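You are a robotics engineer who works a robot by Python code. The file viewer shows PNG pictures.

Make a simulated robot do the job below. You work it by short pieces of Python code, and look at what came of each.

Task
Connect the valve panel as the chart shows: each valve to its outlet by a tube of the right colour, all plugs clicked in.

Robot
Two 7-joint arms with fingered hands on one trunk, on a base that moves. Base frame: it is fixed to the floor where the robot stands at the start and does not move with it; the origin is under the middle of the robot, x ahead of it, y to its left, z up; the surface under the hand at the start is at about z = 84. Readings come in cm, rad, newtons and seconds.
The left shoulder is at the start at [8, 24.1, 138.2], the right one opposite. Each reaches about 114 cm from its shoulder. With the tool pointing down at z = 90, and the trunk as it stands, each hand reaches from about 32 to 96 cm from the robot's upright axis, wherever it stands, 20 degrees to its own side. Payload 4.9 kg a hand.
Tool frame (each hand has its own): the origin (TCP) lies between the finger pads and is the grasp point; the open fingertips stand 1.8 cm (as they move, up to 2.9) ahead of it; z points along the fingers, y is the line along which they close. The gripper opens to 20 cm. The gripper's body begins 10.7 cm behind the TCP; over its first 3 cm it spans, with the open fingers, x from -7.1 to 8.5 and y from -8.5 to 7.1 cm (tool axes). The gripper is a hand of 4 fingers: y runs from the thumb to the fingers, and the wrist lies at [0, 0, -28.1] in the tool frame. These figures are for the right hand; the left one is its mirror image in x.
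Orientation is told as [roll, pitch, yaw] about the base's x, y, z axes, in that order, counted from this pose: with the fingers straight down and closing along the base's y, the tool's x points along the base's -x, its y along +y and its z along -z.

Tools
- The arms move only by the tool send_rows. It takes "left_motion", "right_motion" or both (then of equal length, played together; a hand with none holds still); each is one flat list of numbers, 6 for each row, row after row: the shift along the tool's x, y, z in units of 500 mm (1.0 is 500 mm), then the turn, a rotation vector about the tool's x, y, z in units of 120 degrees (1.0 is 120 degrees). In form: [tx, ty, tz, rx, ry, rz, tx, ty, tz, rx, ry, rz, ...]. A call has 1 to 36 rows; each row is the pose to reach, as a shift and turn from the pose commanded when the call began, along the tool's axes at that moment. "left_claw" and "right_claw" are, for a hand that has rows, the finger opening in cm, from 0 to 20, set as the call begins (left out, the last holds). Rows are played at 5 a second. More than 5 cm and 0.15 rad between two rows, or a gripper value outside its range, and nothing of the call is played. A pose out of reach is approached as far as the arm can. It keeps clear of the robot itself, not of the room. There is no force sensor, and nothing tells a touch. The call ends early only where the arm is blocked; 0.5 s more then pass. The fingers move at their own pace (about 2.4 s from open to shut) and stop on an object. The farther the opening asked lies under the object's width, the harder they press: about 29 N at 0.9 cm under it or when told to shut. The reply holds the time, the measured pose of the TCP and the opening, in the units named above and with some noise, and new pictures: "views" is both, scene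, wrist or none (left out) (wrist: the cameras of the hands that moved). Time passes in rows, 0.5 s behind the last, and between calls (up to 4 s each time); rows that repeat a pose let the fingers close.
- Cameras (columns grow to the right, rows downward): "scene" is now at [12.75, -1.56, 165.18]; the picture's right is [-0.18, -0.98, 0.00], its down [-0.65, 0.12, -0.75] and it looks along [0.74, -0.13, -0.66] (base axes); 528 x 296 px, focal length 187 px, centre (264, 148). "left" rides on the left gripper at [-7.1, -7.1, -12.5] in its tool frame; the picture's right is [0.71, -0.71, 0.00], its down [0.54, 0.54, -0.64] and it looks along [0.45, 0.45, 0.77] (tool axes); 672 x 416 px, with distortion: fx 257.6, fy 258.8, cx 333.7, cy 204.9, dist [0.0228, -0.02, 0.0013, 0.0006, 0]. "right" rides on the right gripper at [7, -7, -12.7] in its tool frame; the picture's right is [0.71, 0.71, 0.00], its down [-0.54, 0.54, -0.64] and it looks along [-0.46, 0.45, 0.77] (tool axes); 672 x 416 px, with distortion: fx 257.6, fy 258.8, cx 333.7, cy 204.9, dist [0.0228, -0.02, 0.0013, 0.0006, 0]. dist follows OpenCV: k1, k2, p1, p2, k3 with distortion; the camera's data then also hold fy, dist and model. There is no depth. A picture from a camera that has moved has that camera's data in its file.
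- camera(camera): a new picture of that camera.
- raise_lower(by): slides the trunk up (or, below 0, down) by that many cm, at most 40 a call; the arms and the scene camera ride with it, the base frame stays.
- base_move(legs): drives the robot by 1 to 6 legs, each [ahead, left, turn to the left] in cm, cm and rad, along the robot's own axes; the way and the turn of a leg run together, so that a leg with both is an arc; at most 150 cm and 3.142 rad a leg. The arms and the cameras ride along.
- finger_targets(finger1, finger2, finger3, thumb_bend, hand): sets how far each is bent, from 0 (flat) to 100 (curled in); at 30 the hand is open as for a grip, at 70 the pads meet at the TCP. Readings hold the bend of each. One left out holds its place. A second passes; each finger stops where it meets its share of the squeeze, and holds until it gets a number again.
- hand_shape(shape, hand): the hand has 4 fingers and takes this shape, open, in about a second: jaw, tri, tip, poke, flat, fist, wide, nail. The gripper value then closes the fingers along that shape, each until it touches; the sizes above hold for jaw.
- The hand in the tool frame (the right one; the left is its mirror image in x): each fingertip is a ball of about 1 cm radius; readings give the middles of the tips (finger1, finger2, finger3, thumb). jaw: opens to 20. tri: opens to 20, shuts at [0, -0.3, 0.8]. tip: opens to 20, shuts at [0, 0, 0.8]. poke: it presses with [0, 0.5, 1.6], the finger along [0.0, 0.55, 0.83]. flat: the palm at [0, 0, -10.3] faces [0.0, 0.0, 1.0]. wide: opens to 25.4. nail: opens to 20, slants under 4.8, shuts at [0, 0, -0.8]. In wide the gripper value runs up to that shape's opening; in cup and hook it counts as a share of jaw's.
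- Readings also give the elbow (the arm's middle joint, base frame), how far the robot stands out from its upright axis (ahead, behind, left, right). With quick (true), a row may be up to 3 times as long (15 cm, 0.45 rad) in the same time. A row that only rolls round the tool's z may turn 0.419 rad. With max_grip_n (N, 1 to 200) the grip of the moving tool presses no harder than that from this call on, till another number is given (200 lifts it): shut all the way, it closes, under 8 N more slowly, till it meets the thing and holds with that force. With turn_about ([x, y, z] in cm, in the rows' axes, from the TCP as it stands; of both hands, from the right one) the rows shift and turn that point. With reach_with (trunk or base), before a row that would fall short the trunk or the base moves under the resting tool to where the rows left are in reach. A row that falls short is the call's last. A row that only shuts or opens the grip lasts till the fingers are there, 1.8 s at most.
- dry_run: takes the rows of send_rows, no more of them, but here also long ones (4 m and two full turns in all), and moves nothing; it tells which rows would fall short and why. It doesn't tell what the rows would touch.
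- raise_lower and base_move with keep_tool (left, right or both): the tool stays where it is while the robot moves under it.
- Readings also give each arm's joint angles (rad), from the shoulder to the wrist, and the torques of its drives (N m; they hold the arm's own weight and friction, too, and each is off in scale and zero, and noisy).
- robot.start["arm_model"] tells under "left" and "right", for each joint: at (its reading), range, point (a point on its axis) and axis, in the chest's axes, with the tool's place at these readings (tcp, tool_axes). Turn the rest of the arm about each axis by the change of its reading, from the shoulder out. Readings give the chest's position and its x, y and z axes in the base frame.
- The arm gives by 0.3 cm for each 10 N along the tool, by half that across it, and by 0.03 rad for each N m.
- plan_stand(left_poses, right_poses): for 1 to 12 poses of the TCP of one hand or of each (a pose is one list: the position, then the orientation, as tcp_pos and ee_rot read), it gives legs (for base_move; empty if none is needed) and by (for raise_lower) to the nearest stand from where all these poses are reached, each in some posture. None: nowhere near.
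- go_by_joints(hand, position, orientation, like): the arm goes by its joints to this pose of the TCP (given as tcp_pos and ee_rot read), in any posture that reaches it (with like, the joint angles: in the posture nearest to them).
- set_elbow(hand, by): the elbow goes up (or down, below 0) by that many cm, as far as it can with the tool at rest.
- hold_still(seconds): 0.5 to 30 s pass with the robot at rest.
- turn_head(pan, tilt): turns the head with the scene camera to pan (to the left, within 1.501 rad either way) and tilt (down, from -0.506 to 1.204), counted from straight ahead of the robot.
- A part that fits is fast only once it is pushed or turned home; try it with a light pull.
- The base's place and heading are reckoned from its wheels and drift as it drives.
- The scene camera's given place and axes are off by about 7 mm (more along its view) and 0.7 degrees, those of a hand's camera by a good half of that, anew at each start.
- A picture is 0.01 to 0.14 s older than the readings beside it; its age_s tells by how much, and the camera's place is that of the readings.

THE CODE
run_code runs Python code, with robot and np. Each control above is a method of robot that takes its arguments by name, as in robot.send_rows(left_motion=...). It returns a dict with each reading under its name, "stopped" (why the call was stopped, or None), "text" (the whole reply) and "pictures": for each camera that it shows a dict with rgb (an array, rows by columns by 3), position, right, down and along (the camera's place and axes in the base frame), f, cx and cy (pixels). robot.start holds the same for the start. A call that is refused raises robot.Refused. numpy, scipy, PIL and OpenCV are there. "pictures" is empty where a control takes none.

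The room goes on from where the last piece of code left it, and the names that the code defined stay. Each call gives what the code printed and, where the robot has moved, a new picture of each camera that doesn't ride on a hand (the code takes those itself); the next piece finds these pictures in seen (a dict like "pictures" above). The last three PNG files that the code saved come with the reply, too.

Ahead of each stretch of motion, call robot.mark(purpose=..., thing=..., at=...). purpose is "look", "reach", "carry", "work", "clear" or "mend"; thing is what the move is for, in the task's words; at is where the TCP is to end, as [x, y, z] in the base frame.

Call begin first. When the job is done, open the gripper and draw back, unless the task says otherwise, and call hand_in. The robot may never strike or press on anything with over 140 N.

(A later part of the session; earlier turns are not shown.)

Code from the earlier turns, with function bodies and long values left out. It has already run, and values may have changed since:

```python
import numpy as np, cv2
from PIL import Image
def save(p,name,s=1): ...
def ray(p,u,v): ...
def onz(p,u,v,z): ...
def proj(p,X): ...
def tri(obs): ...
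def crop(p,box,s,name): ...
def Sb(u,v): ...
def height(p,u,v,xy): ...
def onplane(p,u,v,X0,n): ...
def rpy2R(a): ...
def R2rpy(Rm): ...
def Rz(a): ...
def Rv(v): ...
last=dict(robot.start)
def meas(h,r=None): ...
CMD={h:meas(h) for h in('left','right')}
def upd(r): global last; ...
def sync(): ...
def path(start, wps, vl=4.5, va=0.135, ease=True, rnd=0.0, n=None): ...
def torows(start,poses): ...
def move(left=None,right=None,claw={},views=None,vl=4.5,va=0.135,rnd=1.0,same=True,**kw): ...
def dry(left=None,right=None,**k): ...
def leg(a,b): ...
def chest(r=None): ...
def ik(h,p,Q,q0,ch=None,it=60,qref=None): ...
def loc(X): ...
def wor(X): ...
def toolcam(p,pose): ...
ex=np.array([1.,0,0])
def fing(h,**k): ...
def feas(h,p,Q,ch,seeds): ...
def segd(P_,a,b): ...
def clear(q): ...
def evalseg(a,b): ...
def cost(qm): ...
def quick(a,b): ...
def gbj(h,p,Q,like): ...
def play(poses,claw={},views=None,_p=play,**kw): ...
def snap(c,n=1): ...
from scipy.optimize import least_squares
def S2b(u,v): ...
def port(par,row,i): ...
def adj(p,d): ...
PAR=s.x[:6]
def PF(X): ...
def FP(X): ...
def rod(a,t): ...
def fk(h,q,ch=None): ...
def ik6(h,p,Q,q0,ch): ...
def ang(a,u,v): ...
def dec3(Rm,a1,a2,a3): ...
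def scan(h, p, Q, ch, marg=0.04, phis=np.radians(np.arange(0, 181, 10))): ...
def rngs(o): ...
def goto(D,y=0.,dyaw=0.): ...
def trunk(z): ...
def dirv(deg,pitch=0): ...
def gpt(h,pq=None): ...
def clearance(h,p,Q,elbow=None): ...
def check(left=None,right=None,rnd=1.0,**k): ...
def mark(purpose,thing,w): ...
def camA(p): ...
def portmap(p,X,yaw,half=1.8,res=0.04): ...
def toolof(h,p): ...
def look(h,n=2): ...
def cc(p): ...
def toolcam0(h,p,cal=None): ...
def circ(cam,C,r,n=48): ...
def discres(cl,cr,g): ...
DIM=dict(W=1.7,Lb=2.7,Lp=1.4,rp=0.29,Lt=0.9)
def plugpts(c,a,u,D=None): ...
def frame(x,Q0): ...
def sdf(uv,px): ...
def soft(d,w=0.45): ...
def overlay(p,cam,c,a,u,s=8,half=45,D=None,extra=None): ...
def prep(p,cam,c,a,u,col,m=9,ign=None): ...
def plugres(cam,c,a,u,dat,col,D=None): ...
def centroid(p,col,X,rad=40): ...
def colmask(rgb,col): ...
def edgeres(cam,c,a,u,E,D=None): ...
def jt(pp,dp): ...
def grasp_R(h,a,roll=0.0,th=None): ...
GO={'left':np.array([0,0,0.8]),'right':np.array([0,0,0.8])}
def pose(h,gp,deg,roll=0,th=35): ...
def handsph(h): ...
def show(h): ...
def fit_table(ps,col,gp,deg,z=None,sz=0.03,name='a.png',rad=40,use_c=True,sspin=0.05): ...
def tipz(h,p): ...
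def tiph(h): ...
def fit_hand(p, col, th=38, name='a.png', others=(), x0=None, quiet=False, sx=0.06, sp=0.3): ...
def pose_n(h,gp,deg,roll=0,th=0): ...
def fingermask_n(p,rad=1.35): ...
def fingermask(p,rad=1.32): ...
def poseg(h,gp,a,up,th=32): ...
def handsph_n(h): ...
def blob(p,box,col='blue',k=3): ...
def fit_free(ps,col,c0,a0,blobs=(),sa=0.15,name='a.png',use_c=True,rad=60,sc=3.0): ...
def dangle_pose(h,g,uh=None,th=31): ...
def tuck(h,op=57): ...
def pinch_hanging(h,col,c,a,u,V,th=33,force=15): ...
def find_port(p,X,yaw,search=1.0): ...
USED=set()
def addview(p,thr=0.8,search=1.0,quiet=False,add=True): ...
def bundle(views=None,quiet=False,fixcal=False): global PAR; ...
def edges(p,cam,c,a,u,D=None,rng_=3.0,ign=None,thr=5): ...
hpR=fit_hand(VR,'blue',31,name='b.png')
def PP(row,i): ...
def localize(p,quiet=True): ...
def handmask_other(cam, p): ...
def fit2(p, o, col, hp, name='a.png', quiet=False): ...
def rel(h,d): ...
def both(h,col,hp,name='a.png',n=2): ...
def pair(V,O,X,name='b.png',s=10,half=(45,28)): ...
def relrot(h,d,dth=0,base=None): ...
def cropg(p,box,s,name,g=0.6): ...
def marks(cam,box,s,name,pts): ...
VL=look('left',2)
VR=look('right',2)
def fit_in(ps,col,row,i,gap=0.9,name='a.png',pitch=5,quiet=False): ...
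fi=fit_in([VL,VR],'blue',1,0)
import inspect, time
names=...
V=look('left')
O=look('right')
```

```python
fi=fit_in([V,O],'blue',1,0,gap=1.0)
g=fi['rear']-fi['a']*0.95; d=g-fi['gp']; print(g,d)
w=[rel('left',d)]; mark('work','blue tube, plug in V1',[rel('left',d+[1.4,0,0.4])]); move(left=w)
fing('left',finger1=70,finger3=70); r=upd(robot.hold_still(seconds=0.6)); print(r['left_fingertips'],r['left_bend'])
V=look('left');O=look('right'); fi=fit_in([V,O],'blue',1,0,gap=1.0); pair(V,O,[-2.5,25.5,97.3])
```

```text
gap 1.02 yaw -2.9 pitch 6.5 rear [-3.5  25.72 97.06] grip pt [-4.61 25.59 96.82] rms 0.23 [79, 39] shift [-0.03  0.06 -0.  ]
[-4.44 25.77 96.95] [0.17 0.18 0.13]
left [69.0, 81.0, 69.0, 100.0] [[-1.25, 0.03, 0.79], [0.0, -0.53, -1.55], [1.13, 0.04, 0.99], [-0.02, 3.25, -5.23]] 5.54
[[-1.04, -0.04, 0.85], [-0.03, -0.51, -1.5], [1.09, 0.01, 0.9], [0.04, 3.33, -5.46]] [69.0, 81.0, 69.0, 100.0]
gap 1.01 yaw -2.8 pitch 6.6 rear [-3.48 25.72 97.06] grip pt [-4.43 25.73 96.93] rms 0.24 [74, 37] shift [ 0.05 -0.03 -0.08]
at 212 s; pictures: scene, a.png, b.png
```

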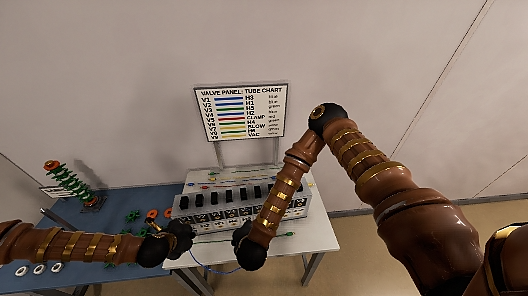

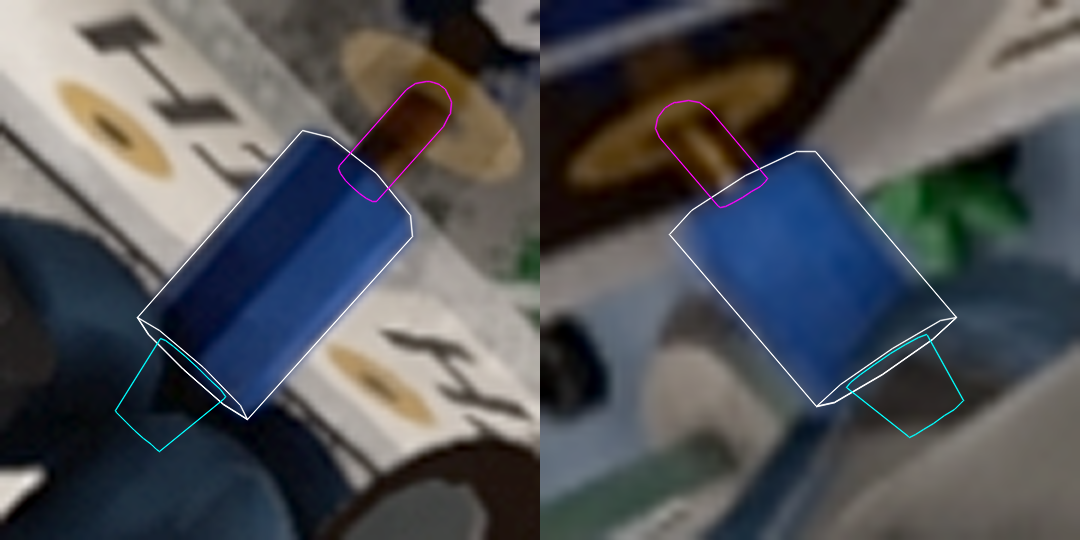

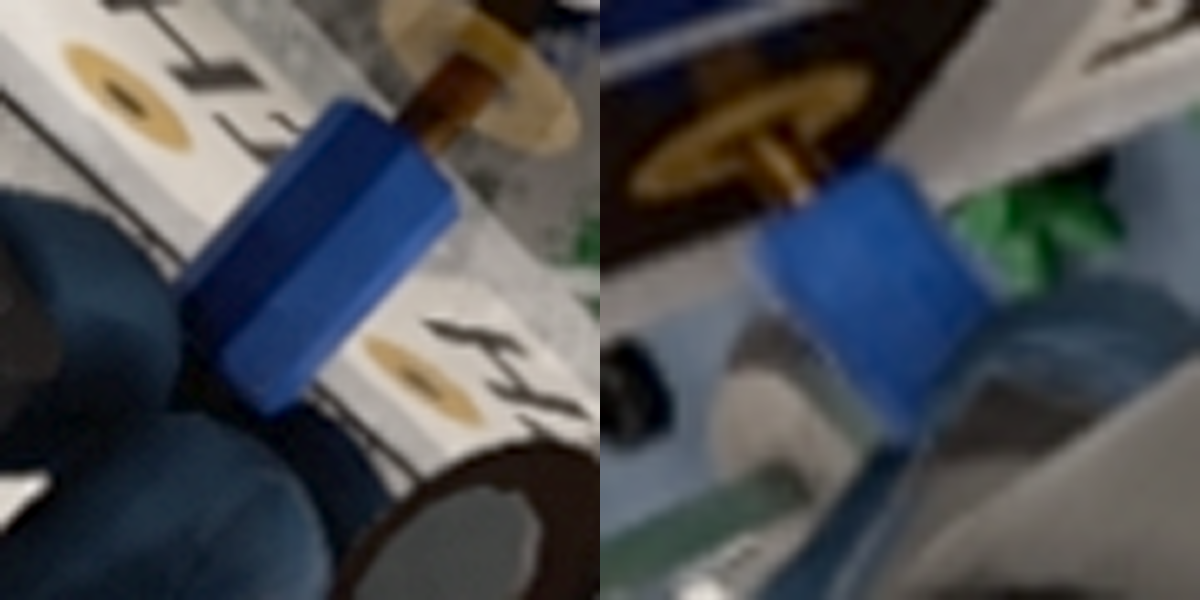

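```python
H=PP(1,0); e=H-fi['gp']; print(e)
w=[rel('left',[0.2,e[1]*0.7,e[2]*0.8]),rel('left',[0.45,e[1],e[2]]),rel('left',[1.3,e[1],e[2]])]
move(left=w,vl=0.3); print(last['left_fingertips'],last['left_bend'])
V=look('left');O=look('right'); fi=fit_in([V,O],'blue',1,0,gap=0.3,pitch=1); pair(V,O,[-2.0,25.5,97.3]); print(gpt('left'),gpt('left',CMD['left']))
```

```text
[ 4.43 -0.18  0.54]
[[-1.07, 0.13, 0.99], [-0.03, -0.51, -1.5], [1.09, 0.2, 0.77], [-0.07, 3.24, -5.25]] [69.0, 80.0, 69.0, 100.0]
gap 0.43 yaw 0.2 pitch 0.0 rear [-2.93 25.53 97.46] grip pt [-3.57 25.54 97.53] rms 0.20 [63, 32] shift [ 0.06 -0.02 -0.15]
[-3.39 25.7  97.72] [-3.15 25.56 97.68]
at 215 s; pictures: scene, a.png, b.png
```

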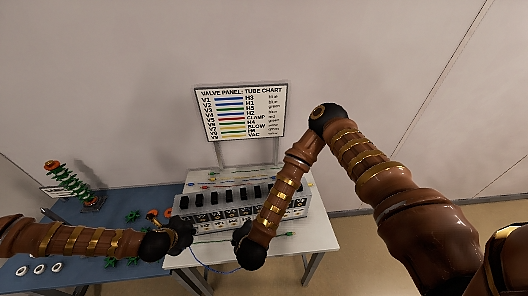

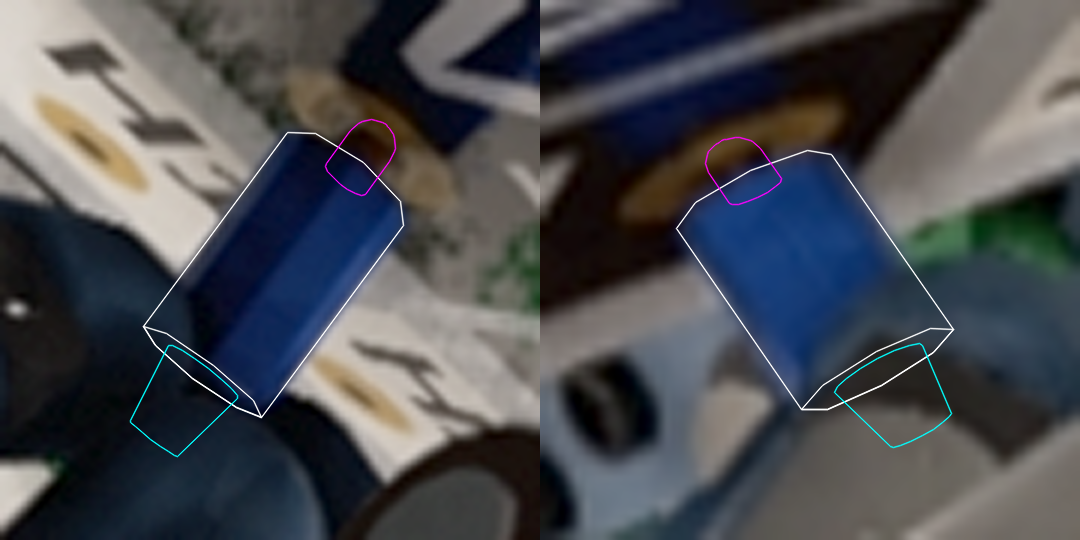

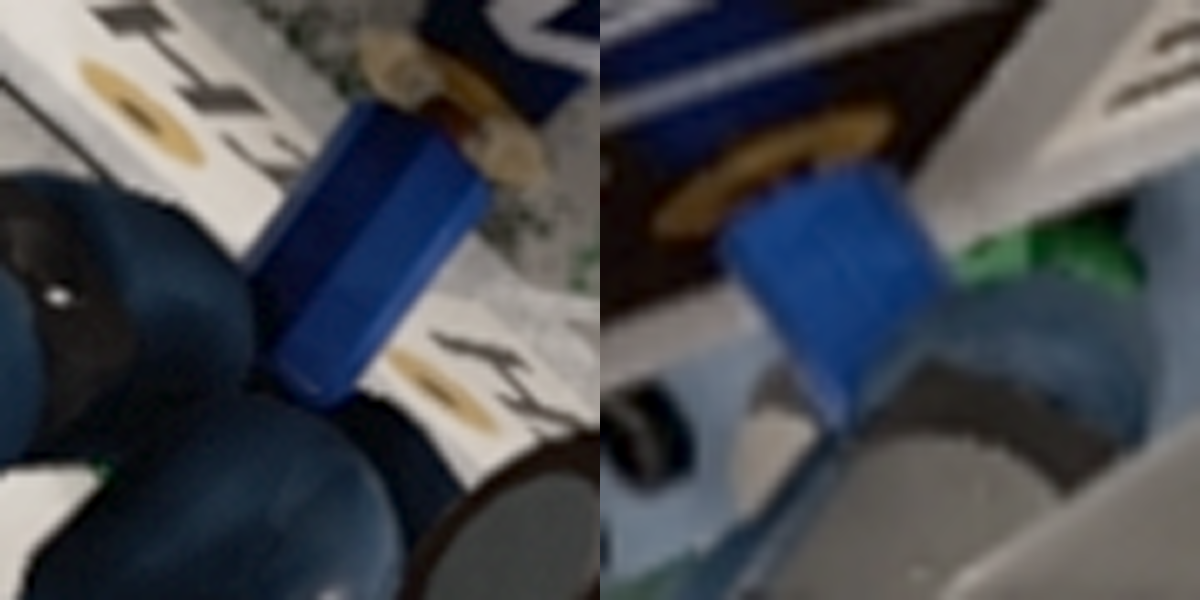

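```python
print([k for k in last if 'left' in k])
tk=[k for k in last if 'left' in k and 'torq' in k][0]
def torq(h,n=6):
    return np.mean([robot.camera(camera=h)[tk.replace('left',h)] for _ in range(n)],0)
try:
    t0=torq('left'); print(t0)
except Exception as e: print('no torque in camera reply',e); t0=np.array(last[tk]); print(t0)
move(left=[rel('left',[0.5,0,0])],vl=0.25); print(last['left_fingertips'],last['left_bend'],np.array(last[tk])-t0)
V=look('left');O=look('right'); fi=fit_in([V,O],'blue',1,0,gap=0.2,pitch=0); pair(V,O,[-2.0,25.5,97.3]); print(gpt('left'),gpt('left',CMD['left']))
```

```text
['left_tcp_pos', 'left_ee_rot', 'left_opening', 'left_shape', 'left_bend', 'left_fingertips', 'left_joint angles', 'left_joint torques', 'left_elbow', "left joints allow a turn about the tool's z of", 'trunk travel left (down, up)']
no torque in camera reply 'left_joint torques'
[ 0.05 28.49  8.27  1.34 -2.42 -0.72 -0.2 ]
left off by [-0.18  0.28  0.05] [0. 0. 0.]
[[-1.03, 0.08, 0.94], [0.04, -0.36, -1.38], [1.04, 0.24, 0.88], [-0.07, 3.24, -5.25]] [69.0, 80.0, 69.0, 100.0] [-0.89 -0.24  0.12 -0.17 -0.28  0.14 -0.08]
gap 0.02 yaw 0.4 pitch 1.4 rear [-2.52 25.53 97.42] grip pt [-3.1  25.5  97.48] rms 0.23 [65, 27] shift [-0.04  0.07 -0.21]
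[-2.98 25.63 97.73] [-2.65 25.56 97.68]
at 221 s; pictures: scene, a.png, b.png
```

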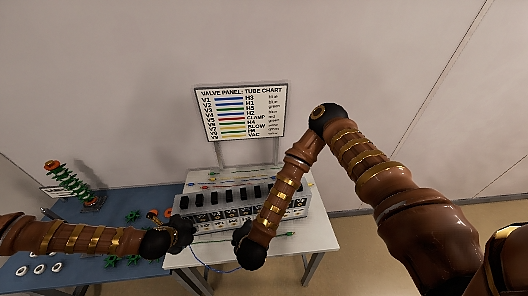

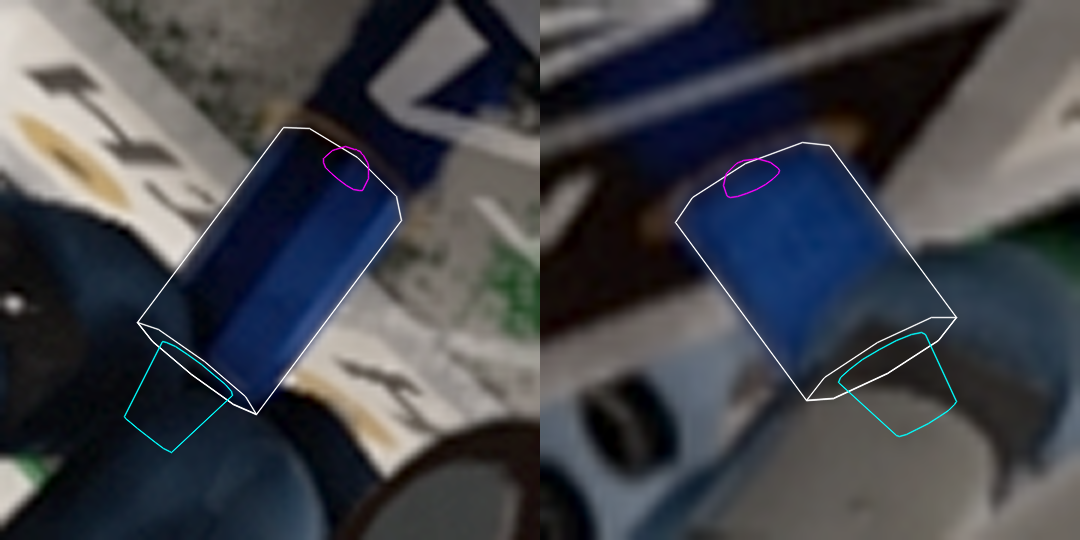

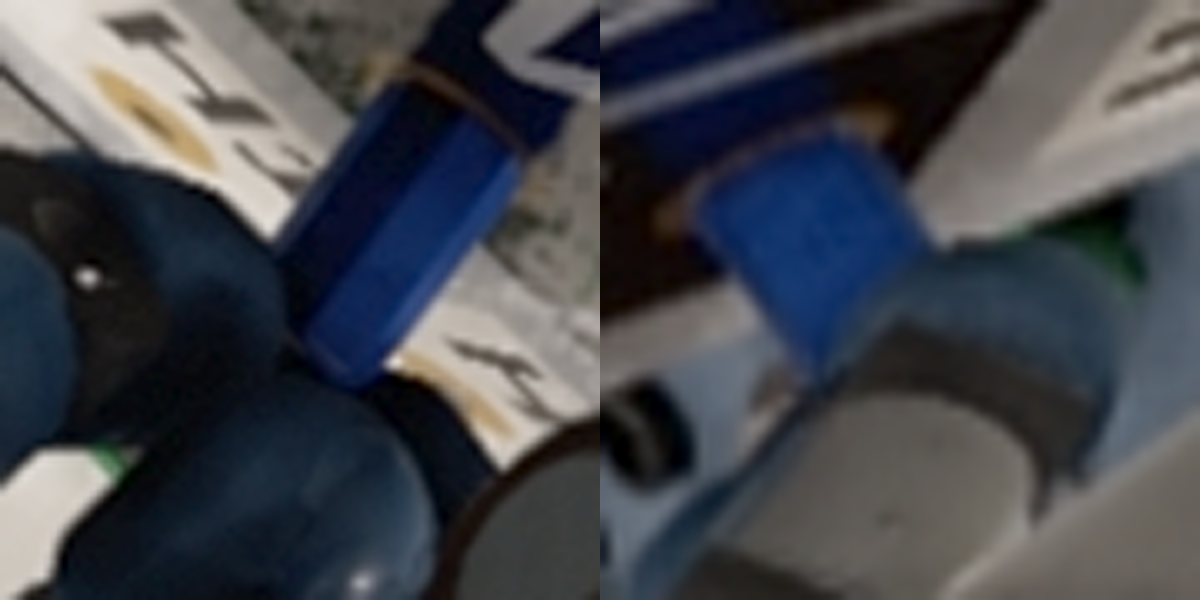

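```python
t0=np.array(last[tk])
move(left=[rel('left',[0.25,0,0])],vl=0.25); print(last['left_fingertips'],np.array(last[tk])-t0)
V=look('left');O=look('right'); fi=fit_in([V,O],'blue',1,0,gap=0.0,pitch=0,name='c.png')
move(left=[rel('left',[-1.15,0,0])],vl=0.4); print(last['left_fingertips'],np.array(last[tk])-t0)
V=look('left');O=look('right'); fi=fit_in([V,O],'blue',1,0,gap=0.0,pitch=0); pair(V,O,[-2.0,25.5,97.3]); print(gpt('left'),gpt('left',CMD['left']))
```

```text
left off by [-0.32  0.37 -0.01] [0.01 0.   0.  ]
[[-1.03, 0.17, 0.92], [-0.03, -0.44, -1.45], [1.11, 0.22, 0.76], [-0.07, 3.24, -5.25]] [-0.22  1.37  0.77 -3.38 -0.38  0.21 -0.07]
gap -0.79 yaw 0.1 pitch 0.7 rear [-1.71 25.53 97.45] grip pt [-2.22 25.52 97.58] rms 0.39 [62, 36] shift [ 0.63  0.08 -0.1 ]
[[-1.12, -0.2, 0.91], [-0.03, -0.59, -1.56], [1.05, -0.02, 0.84], [-0.08, 3.25, -5.39]] [ 0.77 -2.82 -2.55  5.25  2.03  0.39  0.19]
gap 0.07 yaw 0.6 pitch 0.6 rear [-2.57 25.52 97.46] grip pt [-3.58 25.51 97.56] rms 0.30 [70, 35] shift [-0.05  0.04 -0.06]
[-3.32 25.58 97.74] [-3.55 25.56 97.68]
at 233 s; pictures: scene, c.png, a.png, b.png
```

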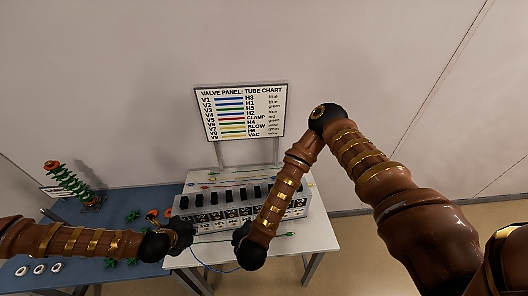

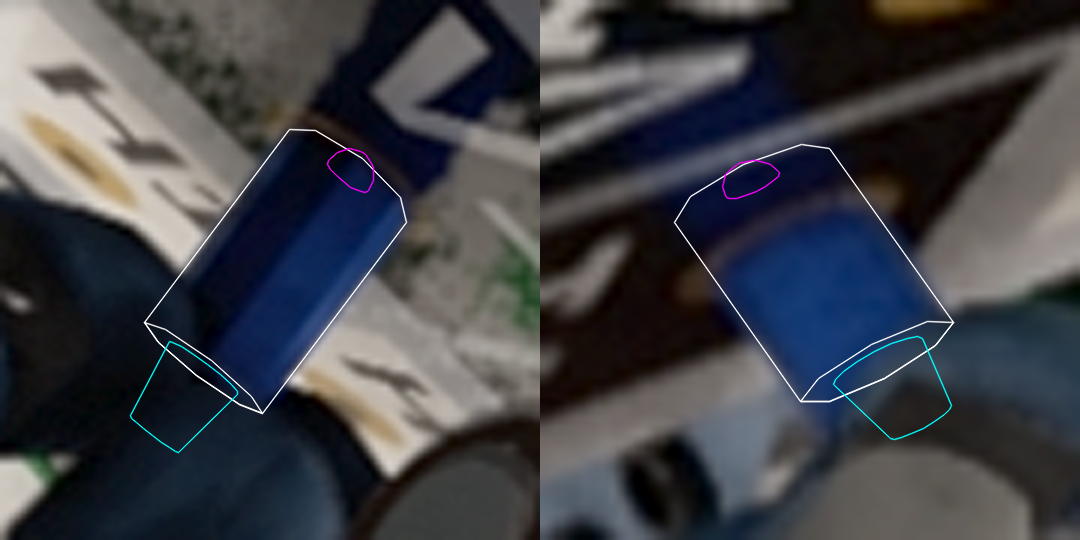

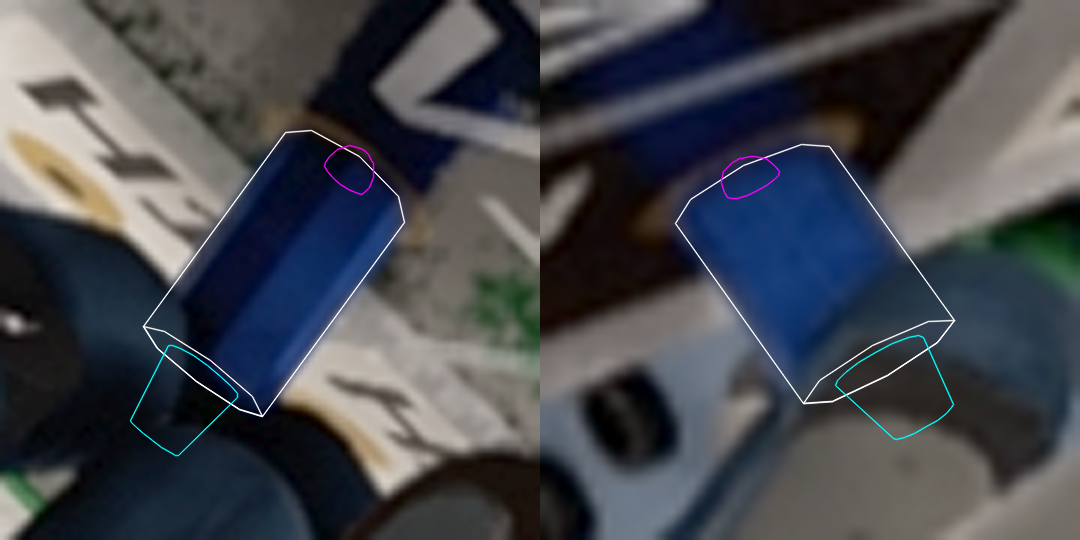

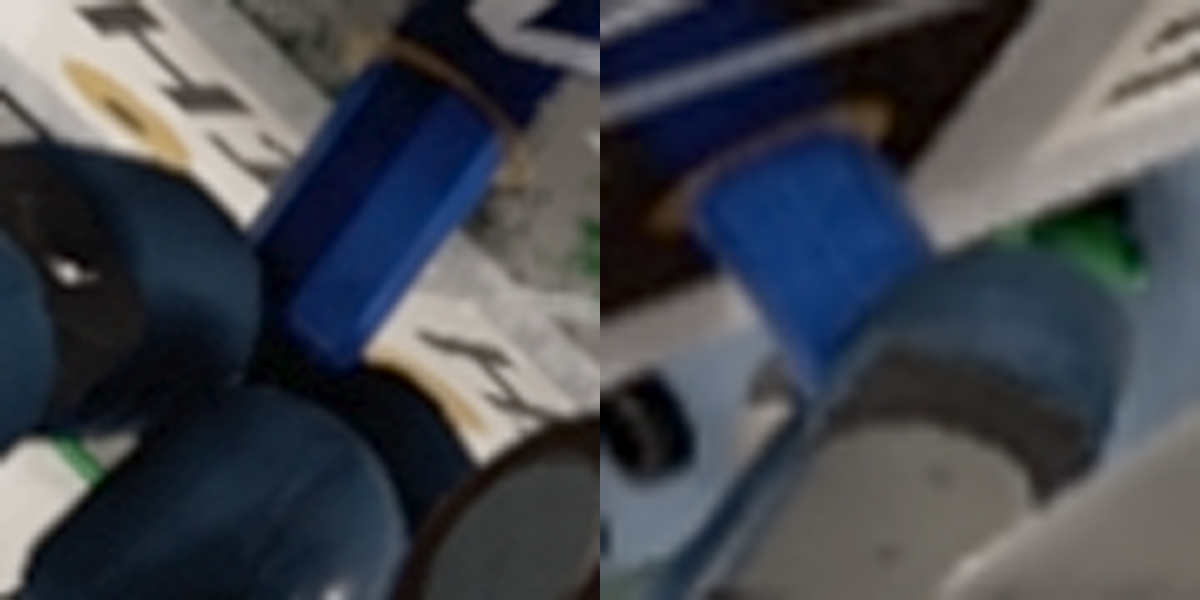

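```python
USED.add((1,0))
def aim(h,hp,tipP,pitch=0,roll=0,yaw=0):
    a=hp['a']; v=ex-a*(ex@a); v/=np.linalg.norm(v); T=np.stack([a,v,np.cross(a,v)],1)
    Q0=pose(h,[0,0,0],0,0,33)[1]; v0=Rz(-PAR[2])@Q0[:,0]
    A=dirv(yaw,pitch); vv=v0-A*(v0@A); vv/=np.linalg.norm(vv); vv=Rv(A*np.radians(roll))@vv
    Q=Rz(PAR[2])@np.stack([A,vv,np.cross(A,vv)],1)@T.T
    tip=hp['c']+a*(DIM['Lb']/2+DIM['Lp'])
    return FP(tipP)-Q@tip,Q
O=look('right'); hpR2=fit_hand(O,'blue',31,name='c.png'); print({k:np.round(v,2) for k,v in hpR.items() if k in 'cau'},{k:np.round(v,2) for k,v in hpR2.items() if k in 'cau'})
H=PP(0,2)
wl=[rel('left',[-3,0,1.5]),pose('left',[-9,32,101],0,0,33),pose('left',[-9,38,98],0,0,33)]
wr=[aim('right',hpR,H+[-5,-6,4]),aim('right',hpR,H+[-1.2,0,0])]
check(left=wl,right=wr)
for d in (0,1.45): 
    pq=aim('right',hpR,H+[d,0,0]); print(clearance('right',*pq),rngs(scan('right',*pq,chest())))
show('left');show('right')
```

```text
right c [-0.01 -0.3   1.33] tip [-0.23 -2.68  2.59] theta 27.9 yaw 4.9 spin -1 pinch behind/above 0.38 0.12 rms 0.21 n 104 sd [0.06 0.04 0.13] [0.7 1.5]
{'c': array([-0.  , -0.3 ,  1.35]), 'a': array([-0.1 , -0.85,  0.51]), 'u': array([ 0.  , -0.52, -0.86])} {'c': array([-0.01, -0.3 ,  1.33]), 'a': array([-0.08, -0.88,  0.47]), 'u': array([-0.01, -0.47, -0.88])}
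left 5 rows {'panel': 4.4} unreach [] end [ 50 120]
right 5 rows {'panel': 3.2, 'table': 4.2} unreach [] end [ 30 120]
hands gap 8.7 max grip dist 27.0
{'panel': np.float64(1.9673170373903184), 'valves': np.float64(4.962676057496111), 'table': np.float64(4.206909992139572), 'wall': np.float64(44.389956740795334), 'chart': np.float64(47.995490414293045), 'posts': np.float64(41.19670475950253), 'pole': np.float64(47.727471174901844)} [  0 130]
{'panel': np.float64(0.51731703739032), 'valves': np.float64(3.5851481489984587), 'table': np.float64(4.206909992139572), 'wall': np.float64(42.93995674079533), 'chart': np.float64(46.545490414293035), 'posts': np.float64(39.75106219699266), 'pole': np.float64(47.509653301176506)} [  0 130]
left grip [-3.32 25.58 97.74] q [ 0.97  1.55 -2.42  2.36  0.23 -1.14 -1.24] elbow [-22.19  59.51 145.48] tips [[-1.12, -0.2, 0.91], [-0.03, -0.59, -1.56], [1.05, -0.02, 0.84], [-0.08, 3.25, -5.39]]
right grip [-9.82 -0.95 98.01] q [ 0.13  1.57 -2.38  2.3   0.56 -1.46 -0.63] elbow [ -4.45 -26.63 146.65] tips [[1.54, -0.09, 1.02], [0.03, -0.49, -1.65], [-1.5, 0.04, 1.05], [-0.01, 3.31, -5.29]]
at 238 s; pictures: c.png
```

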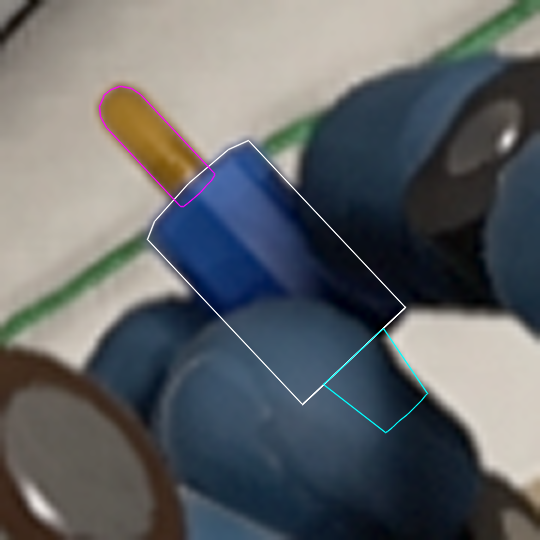

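```python
wr=[aim('right',hpR,H+[-5,-6,4]),aim('right',hpR,H+[-1.5,0,0])]
mark('clear','blue tube, plug in V1',wl); fing('left',finger1=62,finger3=62)
move(left=wl[:1],vl=2.0)
mark('carry','blue tube, plug to H3',wr); move(left=wl[1:],right=wr,vl=2.5)
hp,V,O=both('right','blue',hpR); pair(V,O,H+[-2,0,0]); print(H-hp['tipP'],len(V['ports']),len(O['ports']))
```

```text
left [64.0, 81.0, 64.0, 100.0] [[-2.28, -0.03, 0.92], [0.01, -0.5, -1.5], [2.12, 0.0, 1.05], [0.05, 3.3, -5.34]] 6.03
right tip [-1.53 12.75 89.42] yaw -0.3 pitch 5.2 | tool tip [-0.2  -2.76  2.42] theta 25.8 behind 0.38 rms 0.21 [103, 0]
[ 1.53  0.02 -0.4 ] 5 0
at 243 s; pictures: scene, a.png, b.png
```

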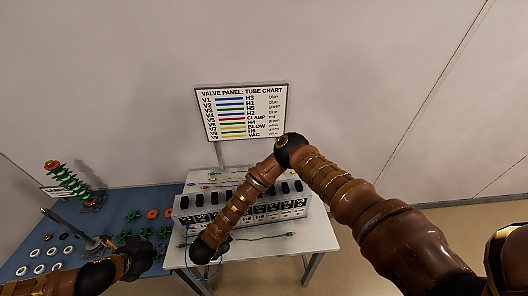

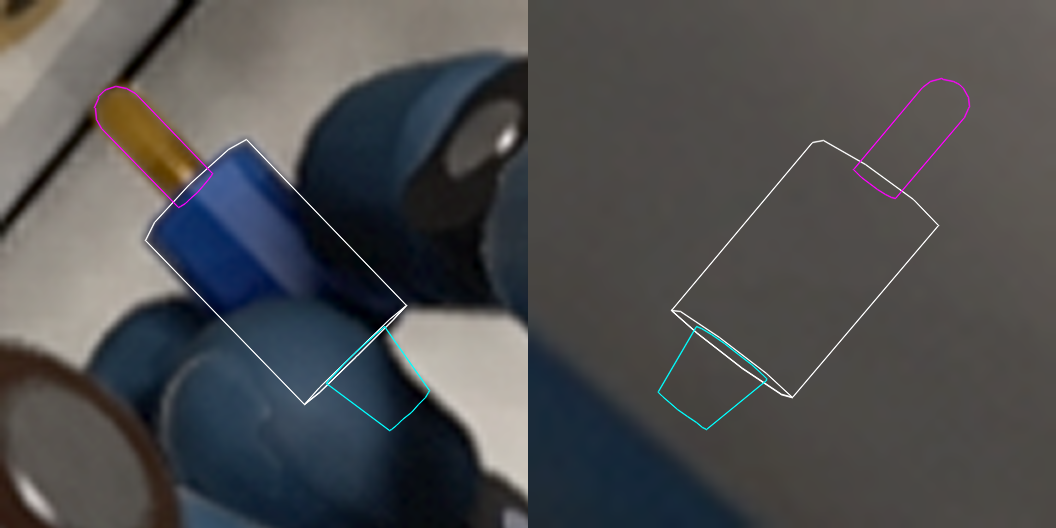

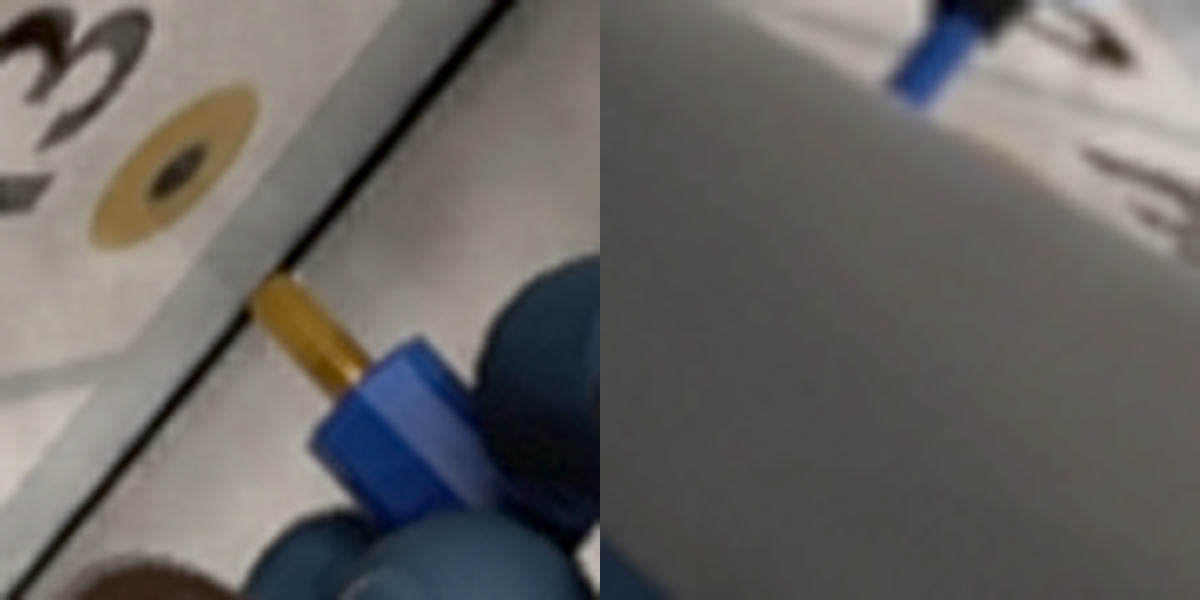

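```python
save(O,'a.png',2); save(V,'b.png',2)
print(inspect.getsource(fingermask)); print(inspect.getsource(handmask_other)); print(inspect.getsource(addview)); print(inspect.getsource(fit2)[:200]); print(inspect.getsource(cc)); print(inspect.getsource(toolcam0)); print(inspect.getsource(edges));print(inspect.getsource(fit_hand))
```

```text
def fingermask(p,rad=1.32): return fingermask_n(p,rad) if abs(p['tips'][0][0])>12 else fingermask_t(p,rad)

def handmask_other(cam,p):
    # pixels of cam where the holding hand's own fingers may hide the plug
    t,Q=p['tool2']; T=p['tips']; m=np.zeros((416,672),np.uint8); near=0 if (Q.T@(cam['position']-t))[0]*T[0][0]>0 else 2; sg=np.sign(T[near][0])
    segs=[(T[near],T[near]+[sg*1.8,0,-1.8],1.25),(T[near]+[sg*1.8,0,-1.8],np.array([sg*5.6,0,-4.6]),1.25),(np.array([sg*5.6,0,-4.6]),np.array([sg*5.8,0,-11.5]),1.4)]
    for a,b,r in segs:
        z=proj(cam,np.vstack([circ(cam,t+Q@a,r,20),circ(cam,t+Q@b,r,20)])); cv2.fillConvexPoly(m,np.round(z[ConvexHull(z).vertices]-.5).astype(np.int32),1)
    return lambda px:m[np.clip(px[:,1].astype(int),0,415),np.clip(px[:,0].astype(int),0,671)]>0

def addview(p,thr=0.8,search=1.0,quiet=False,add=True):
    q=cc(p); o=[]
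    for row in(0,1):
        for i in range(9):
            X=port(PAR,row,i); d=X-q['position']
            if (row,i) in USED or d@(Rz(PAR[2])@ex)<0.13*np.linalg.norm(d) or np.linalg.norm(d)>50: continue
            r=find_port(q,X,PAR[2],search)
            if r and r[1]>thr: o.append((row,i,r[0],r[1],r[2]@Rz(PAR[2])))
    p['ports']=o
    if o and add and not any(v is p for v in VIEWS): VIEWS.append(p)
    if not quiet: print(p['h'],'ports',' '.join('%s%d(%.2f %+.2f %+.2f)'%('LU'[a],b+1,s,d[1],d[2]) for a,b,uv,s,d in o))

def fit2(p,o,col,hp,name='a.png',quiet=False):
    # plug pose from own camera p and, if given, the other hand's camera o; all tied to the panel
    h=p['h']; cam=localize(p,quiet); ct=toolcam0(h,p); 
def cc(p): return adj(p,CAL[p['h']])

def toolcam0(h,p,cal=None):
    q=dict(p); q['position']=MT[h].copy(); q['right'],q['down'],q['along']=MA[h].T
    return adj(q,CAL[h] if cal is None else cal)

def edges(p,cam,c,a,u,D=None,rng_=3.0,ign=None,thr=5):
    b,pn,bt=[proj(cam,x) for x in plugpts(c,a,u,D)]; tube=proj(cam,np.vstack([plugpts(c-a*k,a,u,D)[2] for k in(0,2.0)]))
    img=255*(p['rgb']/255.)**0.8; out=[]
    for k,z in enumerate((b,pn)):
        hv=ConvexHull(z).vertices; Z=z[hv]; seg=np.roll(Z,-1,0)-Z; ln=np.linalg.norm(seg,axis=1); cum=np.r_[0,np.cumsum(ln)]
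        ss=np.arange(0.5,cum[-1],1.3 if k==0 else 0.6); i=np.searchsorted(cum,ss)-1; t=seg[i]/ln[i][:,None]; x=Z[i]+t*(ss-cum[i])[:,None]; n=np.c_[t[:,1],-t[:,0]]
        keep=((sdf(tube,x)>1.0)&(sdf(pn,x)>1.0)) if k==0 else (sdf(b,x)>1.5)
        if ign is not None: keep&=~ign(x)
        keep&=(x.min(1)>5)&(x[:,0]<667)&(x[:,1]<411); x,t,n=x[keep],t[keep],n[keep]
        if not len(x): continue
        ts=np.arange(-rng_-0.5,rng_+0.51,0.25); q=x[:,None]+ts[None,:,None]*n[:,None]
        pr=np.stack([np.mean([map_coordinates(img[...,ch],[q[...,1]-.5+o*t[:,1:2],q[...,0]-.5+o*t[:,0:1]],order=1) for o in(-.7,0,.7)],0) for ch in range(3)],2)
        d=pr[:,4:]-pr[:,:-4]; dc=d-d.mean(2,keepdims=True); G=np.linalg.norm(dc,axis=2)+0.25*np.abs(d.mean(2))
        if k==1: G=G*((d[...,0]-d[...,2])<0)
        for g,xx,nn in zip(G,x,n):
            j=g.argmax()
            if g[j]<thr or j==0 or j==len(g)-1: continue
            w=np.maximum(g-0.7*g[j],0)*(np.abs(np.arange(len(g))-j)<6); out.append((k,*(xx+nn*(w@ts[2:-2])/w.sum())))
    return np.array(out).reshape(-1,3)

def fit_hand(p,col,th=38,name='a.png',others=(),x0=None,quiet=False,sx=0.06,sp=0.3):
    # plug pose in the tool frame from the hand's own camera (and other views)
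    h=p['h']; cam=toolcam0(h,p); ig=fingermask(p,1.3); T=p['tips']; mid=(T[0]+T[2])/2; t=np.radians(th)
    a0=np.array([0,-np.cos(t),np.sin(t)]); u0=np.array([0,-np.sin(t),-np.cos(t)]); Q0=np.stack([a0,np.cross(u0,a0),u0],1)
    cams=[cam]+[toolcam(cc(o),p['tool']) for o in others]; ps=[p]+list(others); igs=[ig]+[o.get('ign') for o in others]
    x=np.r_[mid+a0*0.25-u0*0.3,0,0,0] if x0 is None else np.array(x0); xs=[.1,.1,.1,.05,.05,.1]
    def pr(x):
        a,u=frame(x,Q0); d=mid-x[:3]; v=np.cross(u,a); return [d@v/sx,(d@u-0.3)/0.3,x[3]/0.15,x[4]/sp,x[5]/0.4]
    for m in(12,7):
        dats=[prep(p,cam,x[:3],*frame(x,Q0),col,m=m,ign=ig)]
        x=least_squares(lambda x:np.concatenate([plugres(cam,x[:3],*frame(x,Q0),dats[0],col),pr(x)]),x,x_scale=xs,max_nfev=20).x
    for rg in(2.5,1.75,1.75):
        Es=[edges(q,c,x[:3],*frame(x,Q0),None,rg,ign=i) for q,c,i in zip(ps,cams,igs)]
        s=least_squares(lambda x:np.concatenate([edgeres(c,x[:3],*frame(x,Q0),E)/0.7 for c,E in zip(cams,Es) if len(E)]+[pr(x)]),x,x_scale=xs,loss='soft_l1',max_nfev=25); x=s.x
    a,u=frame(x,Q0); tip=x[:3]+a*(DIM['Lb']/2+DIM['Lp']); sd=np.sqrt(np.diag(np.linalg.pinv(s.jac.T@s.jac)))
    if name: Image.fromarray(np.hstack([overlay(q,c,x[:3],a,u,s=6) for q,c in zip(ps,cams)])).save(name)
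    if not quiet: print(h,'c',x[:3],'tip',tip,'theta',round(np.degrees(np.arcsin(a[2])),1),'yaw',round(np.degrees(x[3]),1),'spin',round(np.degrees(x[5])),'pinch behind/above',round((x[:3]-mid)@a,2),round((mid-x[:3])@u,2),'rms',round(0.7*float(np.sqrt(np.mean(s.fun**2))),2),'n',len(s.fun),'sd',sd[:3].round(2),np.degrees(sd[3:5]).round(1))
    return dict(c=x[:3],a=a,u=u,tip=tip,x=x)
at 243 s; pictures: a.png, b.png
```

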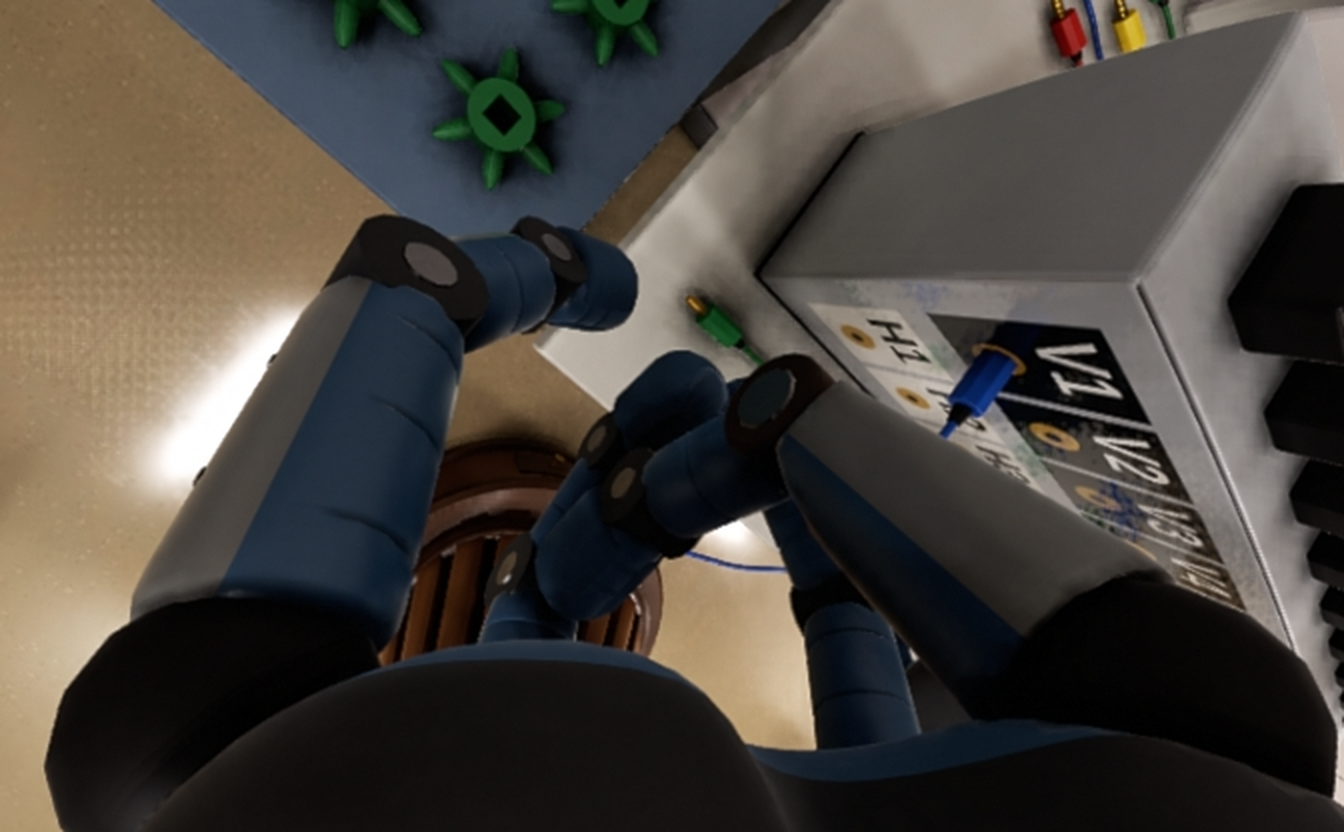

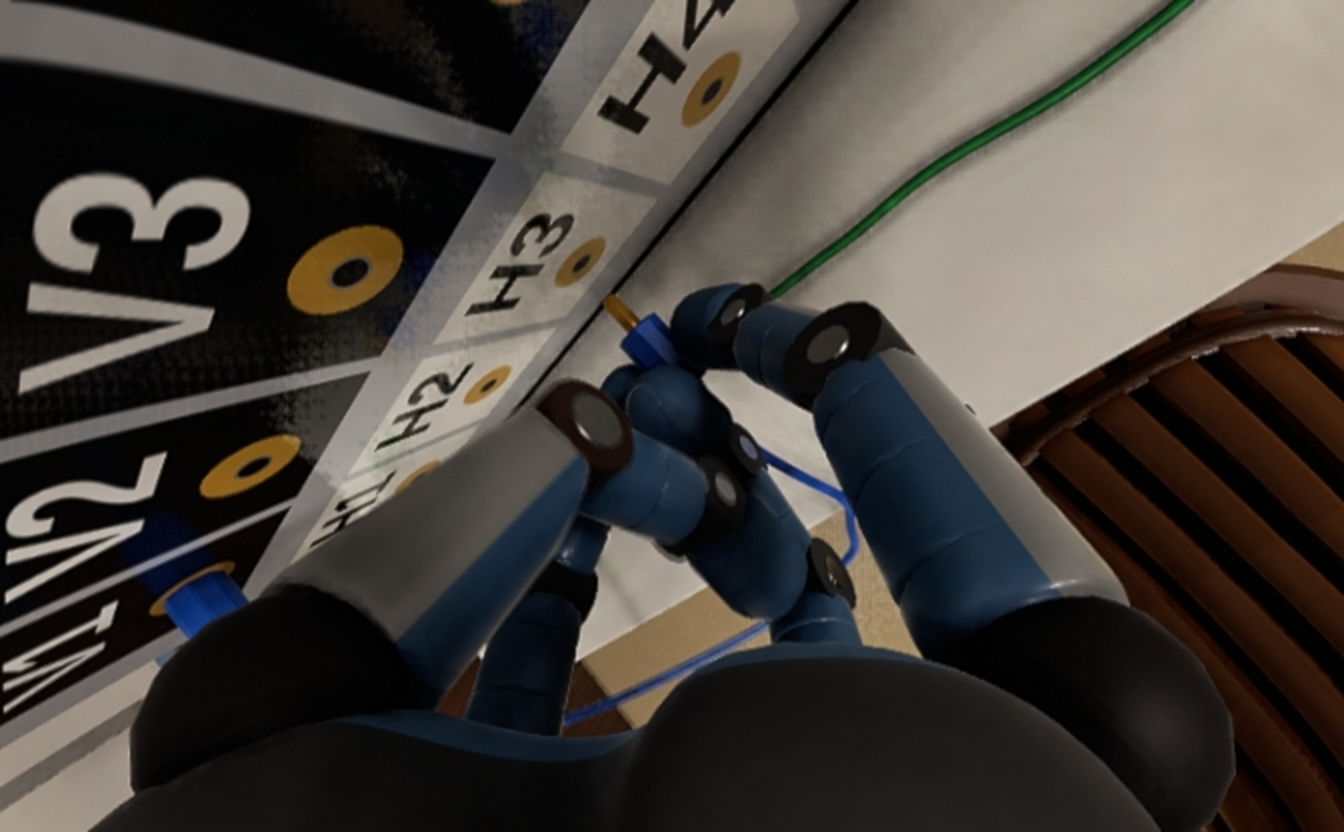

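```python
addview(O,thr=0.3,add=False)
def camat(h,pq,ref):
    ct=toolcam0(h,ref); t,Q=pq; c=dict(ct); c['position']=t+Q@ct['position']
    for k in('right','down','along'): c[k]=Q@ct[k]
    return c
def vis(h,pq,X,ref):
    c=camat(h,pq,ref); uv=proj(c,np.array([FP(x) for x in X])); m=fingermask(ref,1.4)(uv); return uv.round(),m
X=[H+[-0.5,0,0],H+[-2.5,0,0],H+[-4,0,0]]
for g,deg in(([-9,38,98],0),([-14,38,96],0),([-16,36,95],0),([-14,36,94],-15),([-14,35,94],-25),([-18,35,94],-10)):
    pq=pose('left',g,deg,0,33); print(g,deg,vis('left',pq,X,O),PF(camat('left',pq,O)['position']))
```

```text
left ports L1(0.76 +0.23 +0.24) L2(0.69 +0.33 +0.25) L3(0.44 +0.94 +1.06) U2(0.76 +0.47 +0.21) U3(0.65 +0.41 -0.04) U4(0.46 +0.84 +0.61)
[-9, 38, 98] 0 (array([[478., 228.],
       [469., 239.],
       [463., 248.]]), array([ True,  True,  True])) [-10.9   44.45 112.53]
[-14, 38, 96] 0 (array([[513., 202.],
       [505., 214.],
       [498., 223.]]), array([False, False, False])) [-15.9   44.45 110.53]
[-16, 36, 95] 0 (array([[524., 182.],
       [515., 195.],
       [508., 204.]]), array([False, False, False])) [-17.9   42.45 109.53]
[-14, 36, 94] -15 (array([[537., 136.],
       [529., 152.],
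       [523., 165.]]), array([False, False, False])) [-14.17  42.72 108.53]
[-14, 35, 94] -25 (array([[535.,  89.],
       [528., 108.],
       [524., 122.]]), array([False, False, False])) [-13.    41.64 108.53]
[-18, 35, 94] -10 (array([[546., 121.],
       [538., 137.],
       [531., 149.]]), array([False, False, False])) [-18.75  41.68 108.53]
at 243 s; pictures: none, as the robot has not moved
```

```python
wl=[pose('left',[-16,36,95],0,0,33)]; check(left=wl)
mark('look','blue tube, plug at H3',wl); move(left=wl,vl=3)
def both(h,col,hp,name='a.png',n=2):
    oh='right' if h=='left' else 'left'; V=look(h,n); O=look(oh,n); addview(V,quiet=True,add=False); addview(O,quiet=True,add=False)
    if len(O['ports'])<2: addview(O,thr=0.68,quiet=True,add=False)
    return fit2(V,O,col,hp,name=name,quiet=True),V,O
hp,V,O=both('right','blue',hpR); pair(V,O,H+[-2,0,0]); print(H-hp['tipP'],len(V['ports']),len(O['ports'])); addview(O,thr=0.68,add=False)
```

```text
left 2 rows {} unreach [] end [ 50 100]
hands gap 8.9 max grip dist 26.4
right tip [-1.51 12.74 89.41] yaw 0.4 pitch 3.6 | tool tip [-0.2  -2.75  2.4 ] theta 27.4 behind 0.36 rms 0.22 [100, 24]
[ 1.51  0.03 -0.39] 5 5
left ports L1(0.93 +0.26 +0.25) L2(0.89 +0.35 +0.26) L3(0.86 +0.43 +0.25) L4(0.77 +0.55 +0.25) U2(0.92 +0.34 +0.19) U3(0.88 +0.44 +0.19) U4(0.77 +0.58 +0.24)
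at 245 s; pictures: scene, a.png, b.png
```

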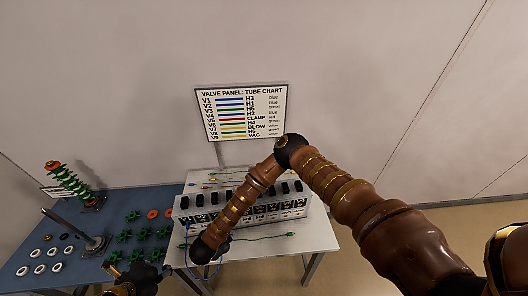

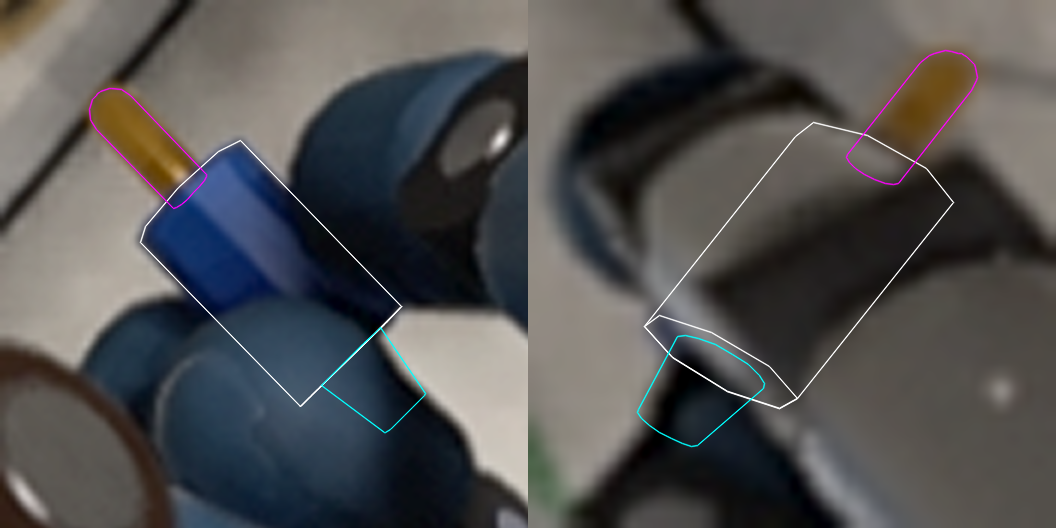

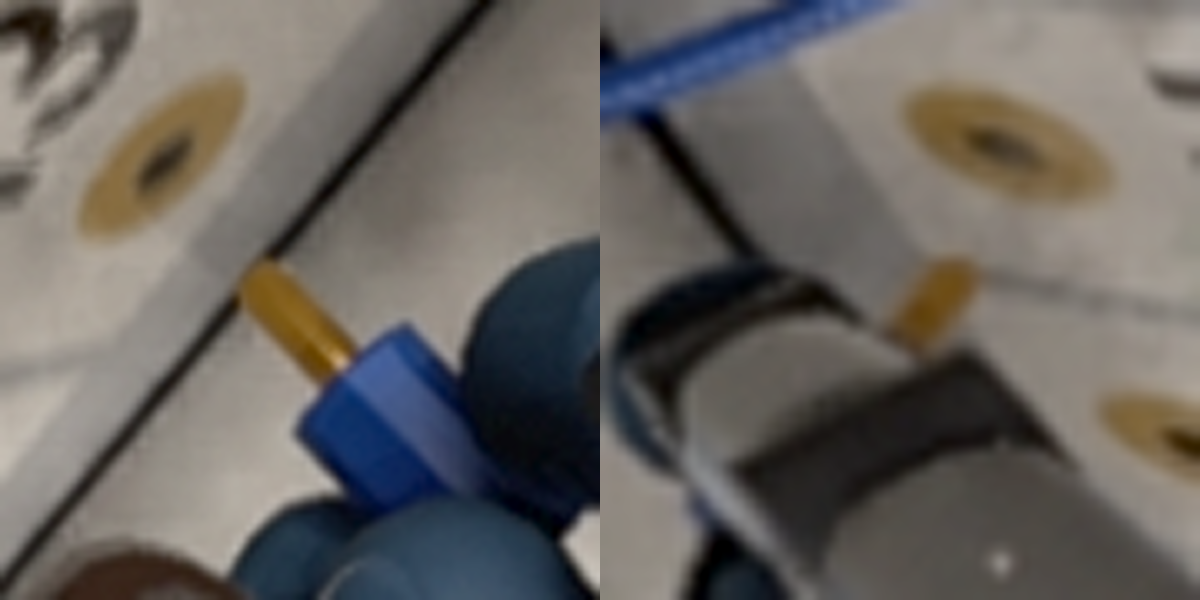

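```python
def enter(h,hp,H,depth=0.4,**kw):
    # tip onto the axis, into the hole, and the pinch onto the axis
    e=H-hp['tipP']; a=hp['aP']; off=np.array([0,a[1],a[2]])*3.0
    w=[rel(h,[max(e[0]-0.7,e[0]*0.3),e[1],e[2]]),rel(h,[e[0]+0.15,e[1],e[2]]),rel(h,np.array([e[0]+depth,e[1],e[2]])+off*0.6)]
    mark('work','tube plug into its port',w); move(**{h:w},vl=0.45,rnd=0.5,**kw); return off*0.4
rest=enter('right',hp,H,0.4)
V=look('right');O=look('left'); fi=fit_in([V,O],'blue',0,2,gap=1.05,pitch=1); pair(V,O,H+[-1.5,0,0]); print(last['right_fingertips'],gpt('right'),gpt('right',CMD['right']))
hq=fit_hand(V,'blue',28,name='c.png')
```

```text
gap 1.19 yaw 2.8 pitch 0.2 rear [-3.68 12.6  89.01] grip pt [-2.86 12.89 89.01] rms 0.27 [27, 1] shift [-0.01 -0.01 -0.01]
[[1.54, -0.09, 1.02], [0.03, -0.49, -1.65], [-1.41, 0.15, 1.02], [-0.01, 3.31, -5.29]] [-2.75 12.98 89.  ] [-2.82 12.87 89.06]
right c [ 0.03 -0.32  1.31] tip [-0.18 -2.75  2.47] theta 25.4 yaw 4.5 spin 1 pinch behind/above 0.44 0.11 rms 0.4 n 106 sd [0.05 0.04 0.12] [0.9 1.8]
at 247 s; pictures: scene, a.png, b.png, c.png
```

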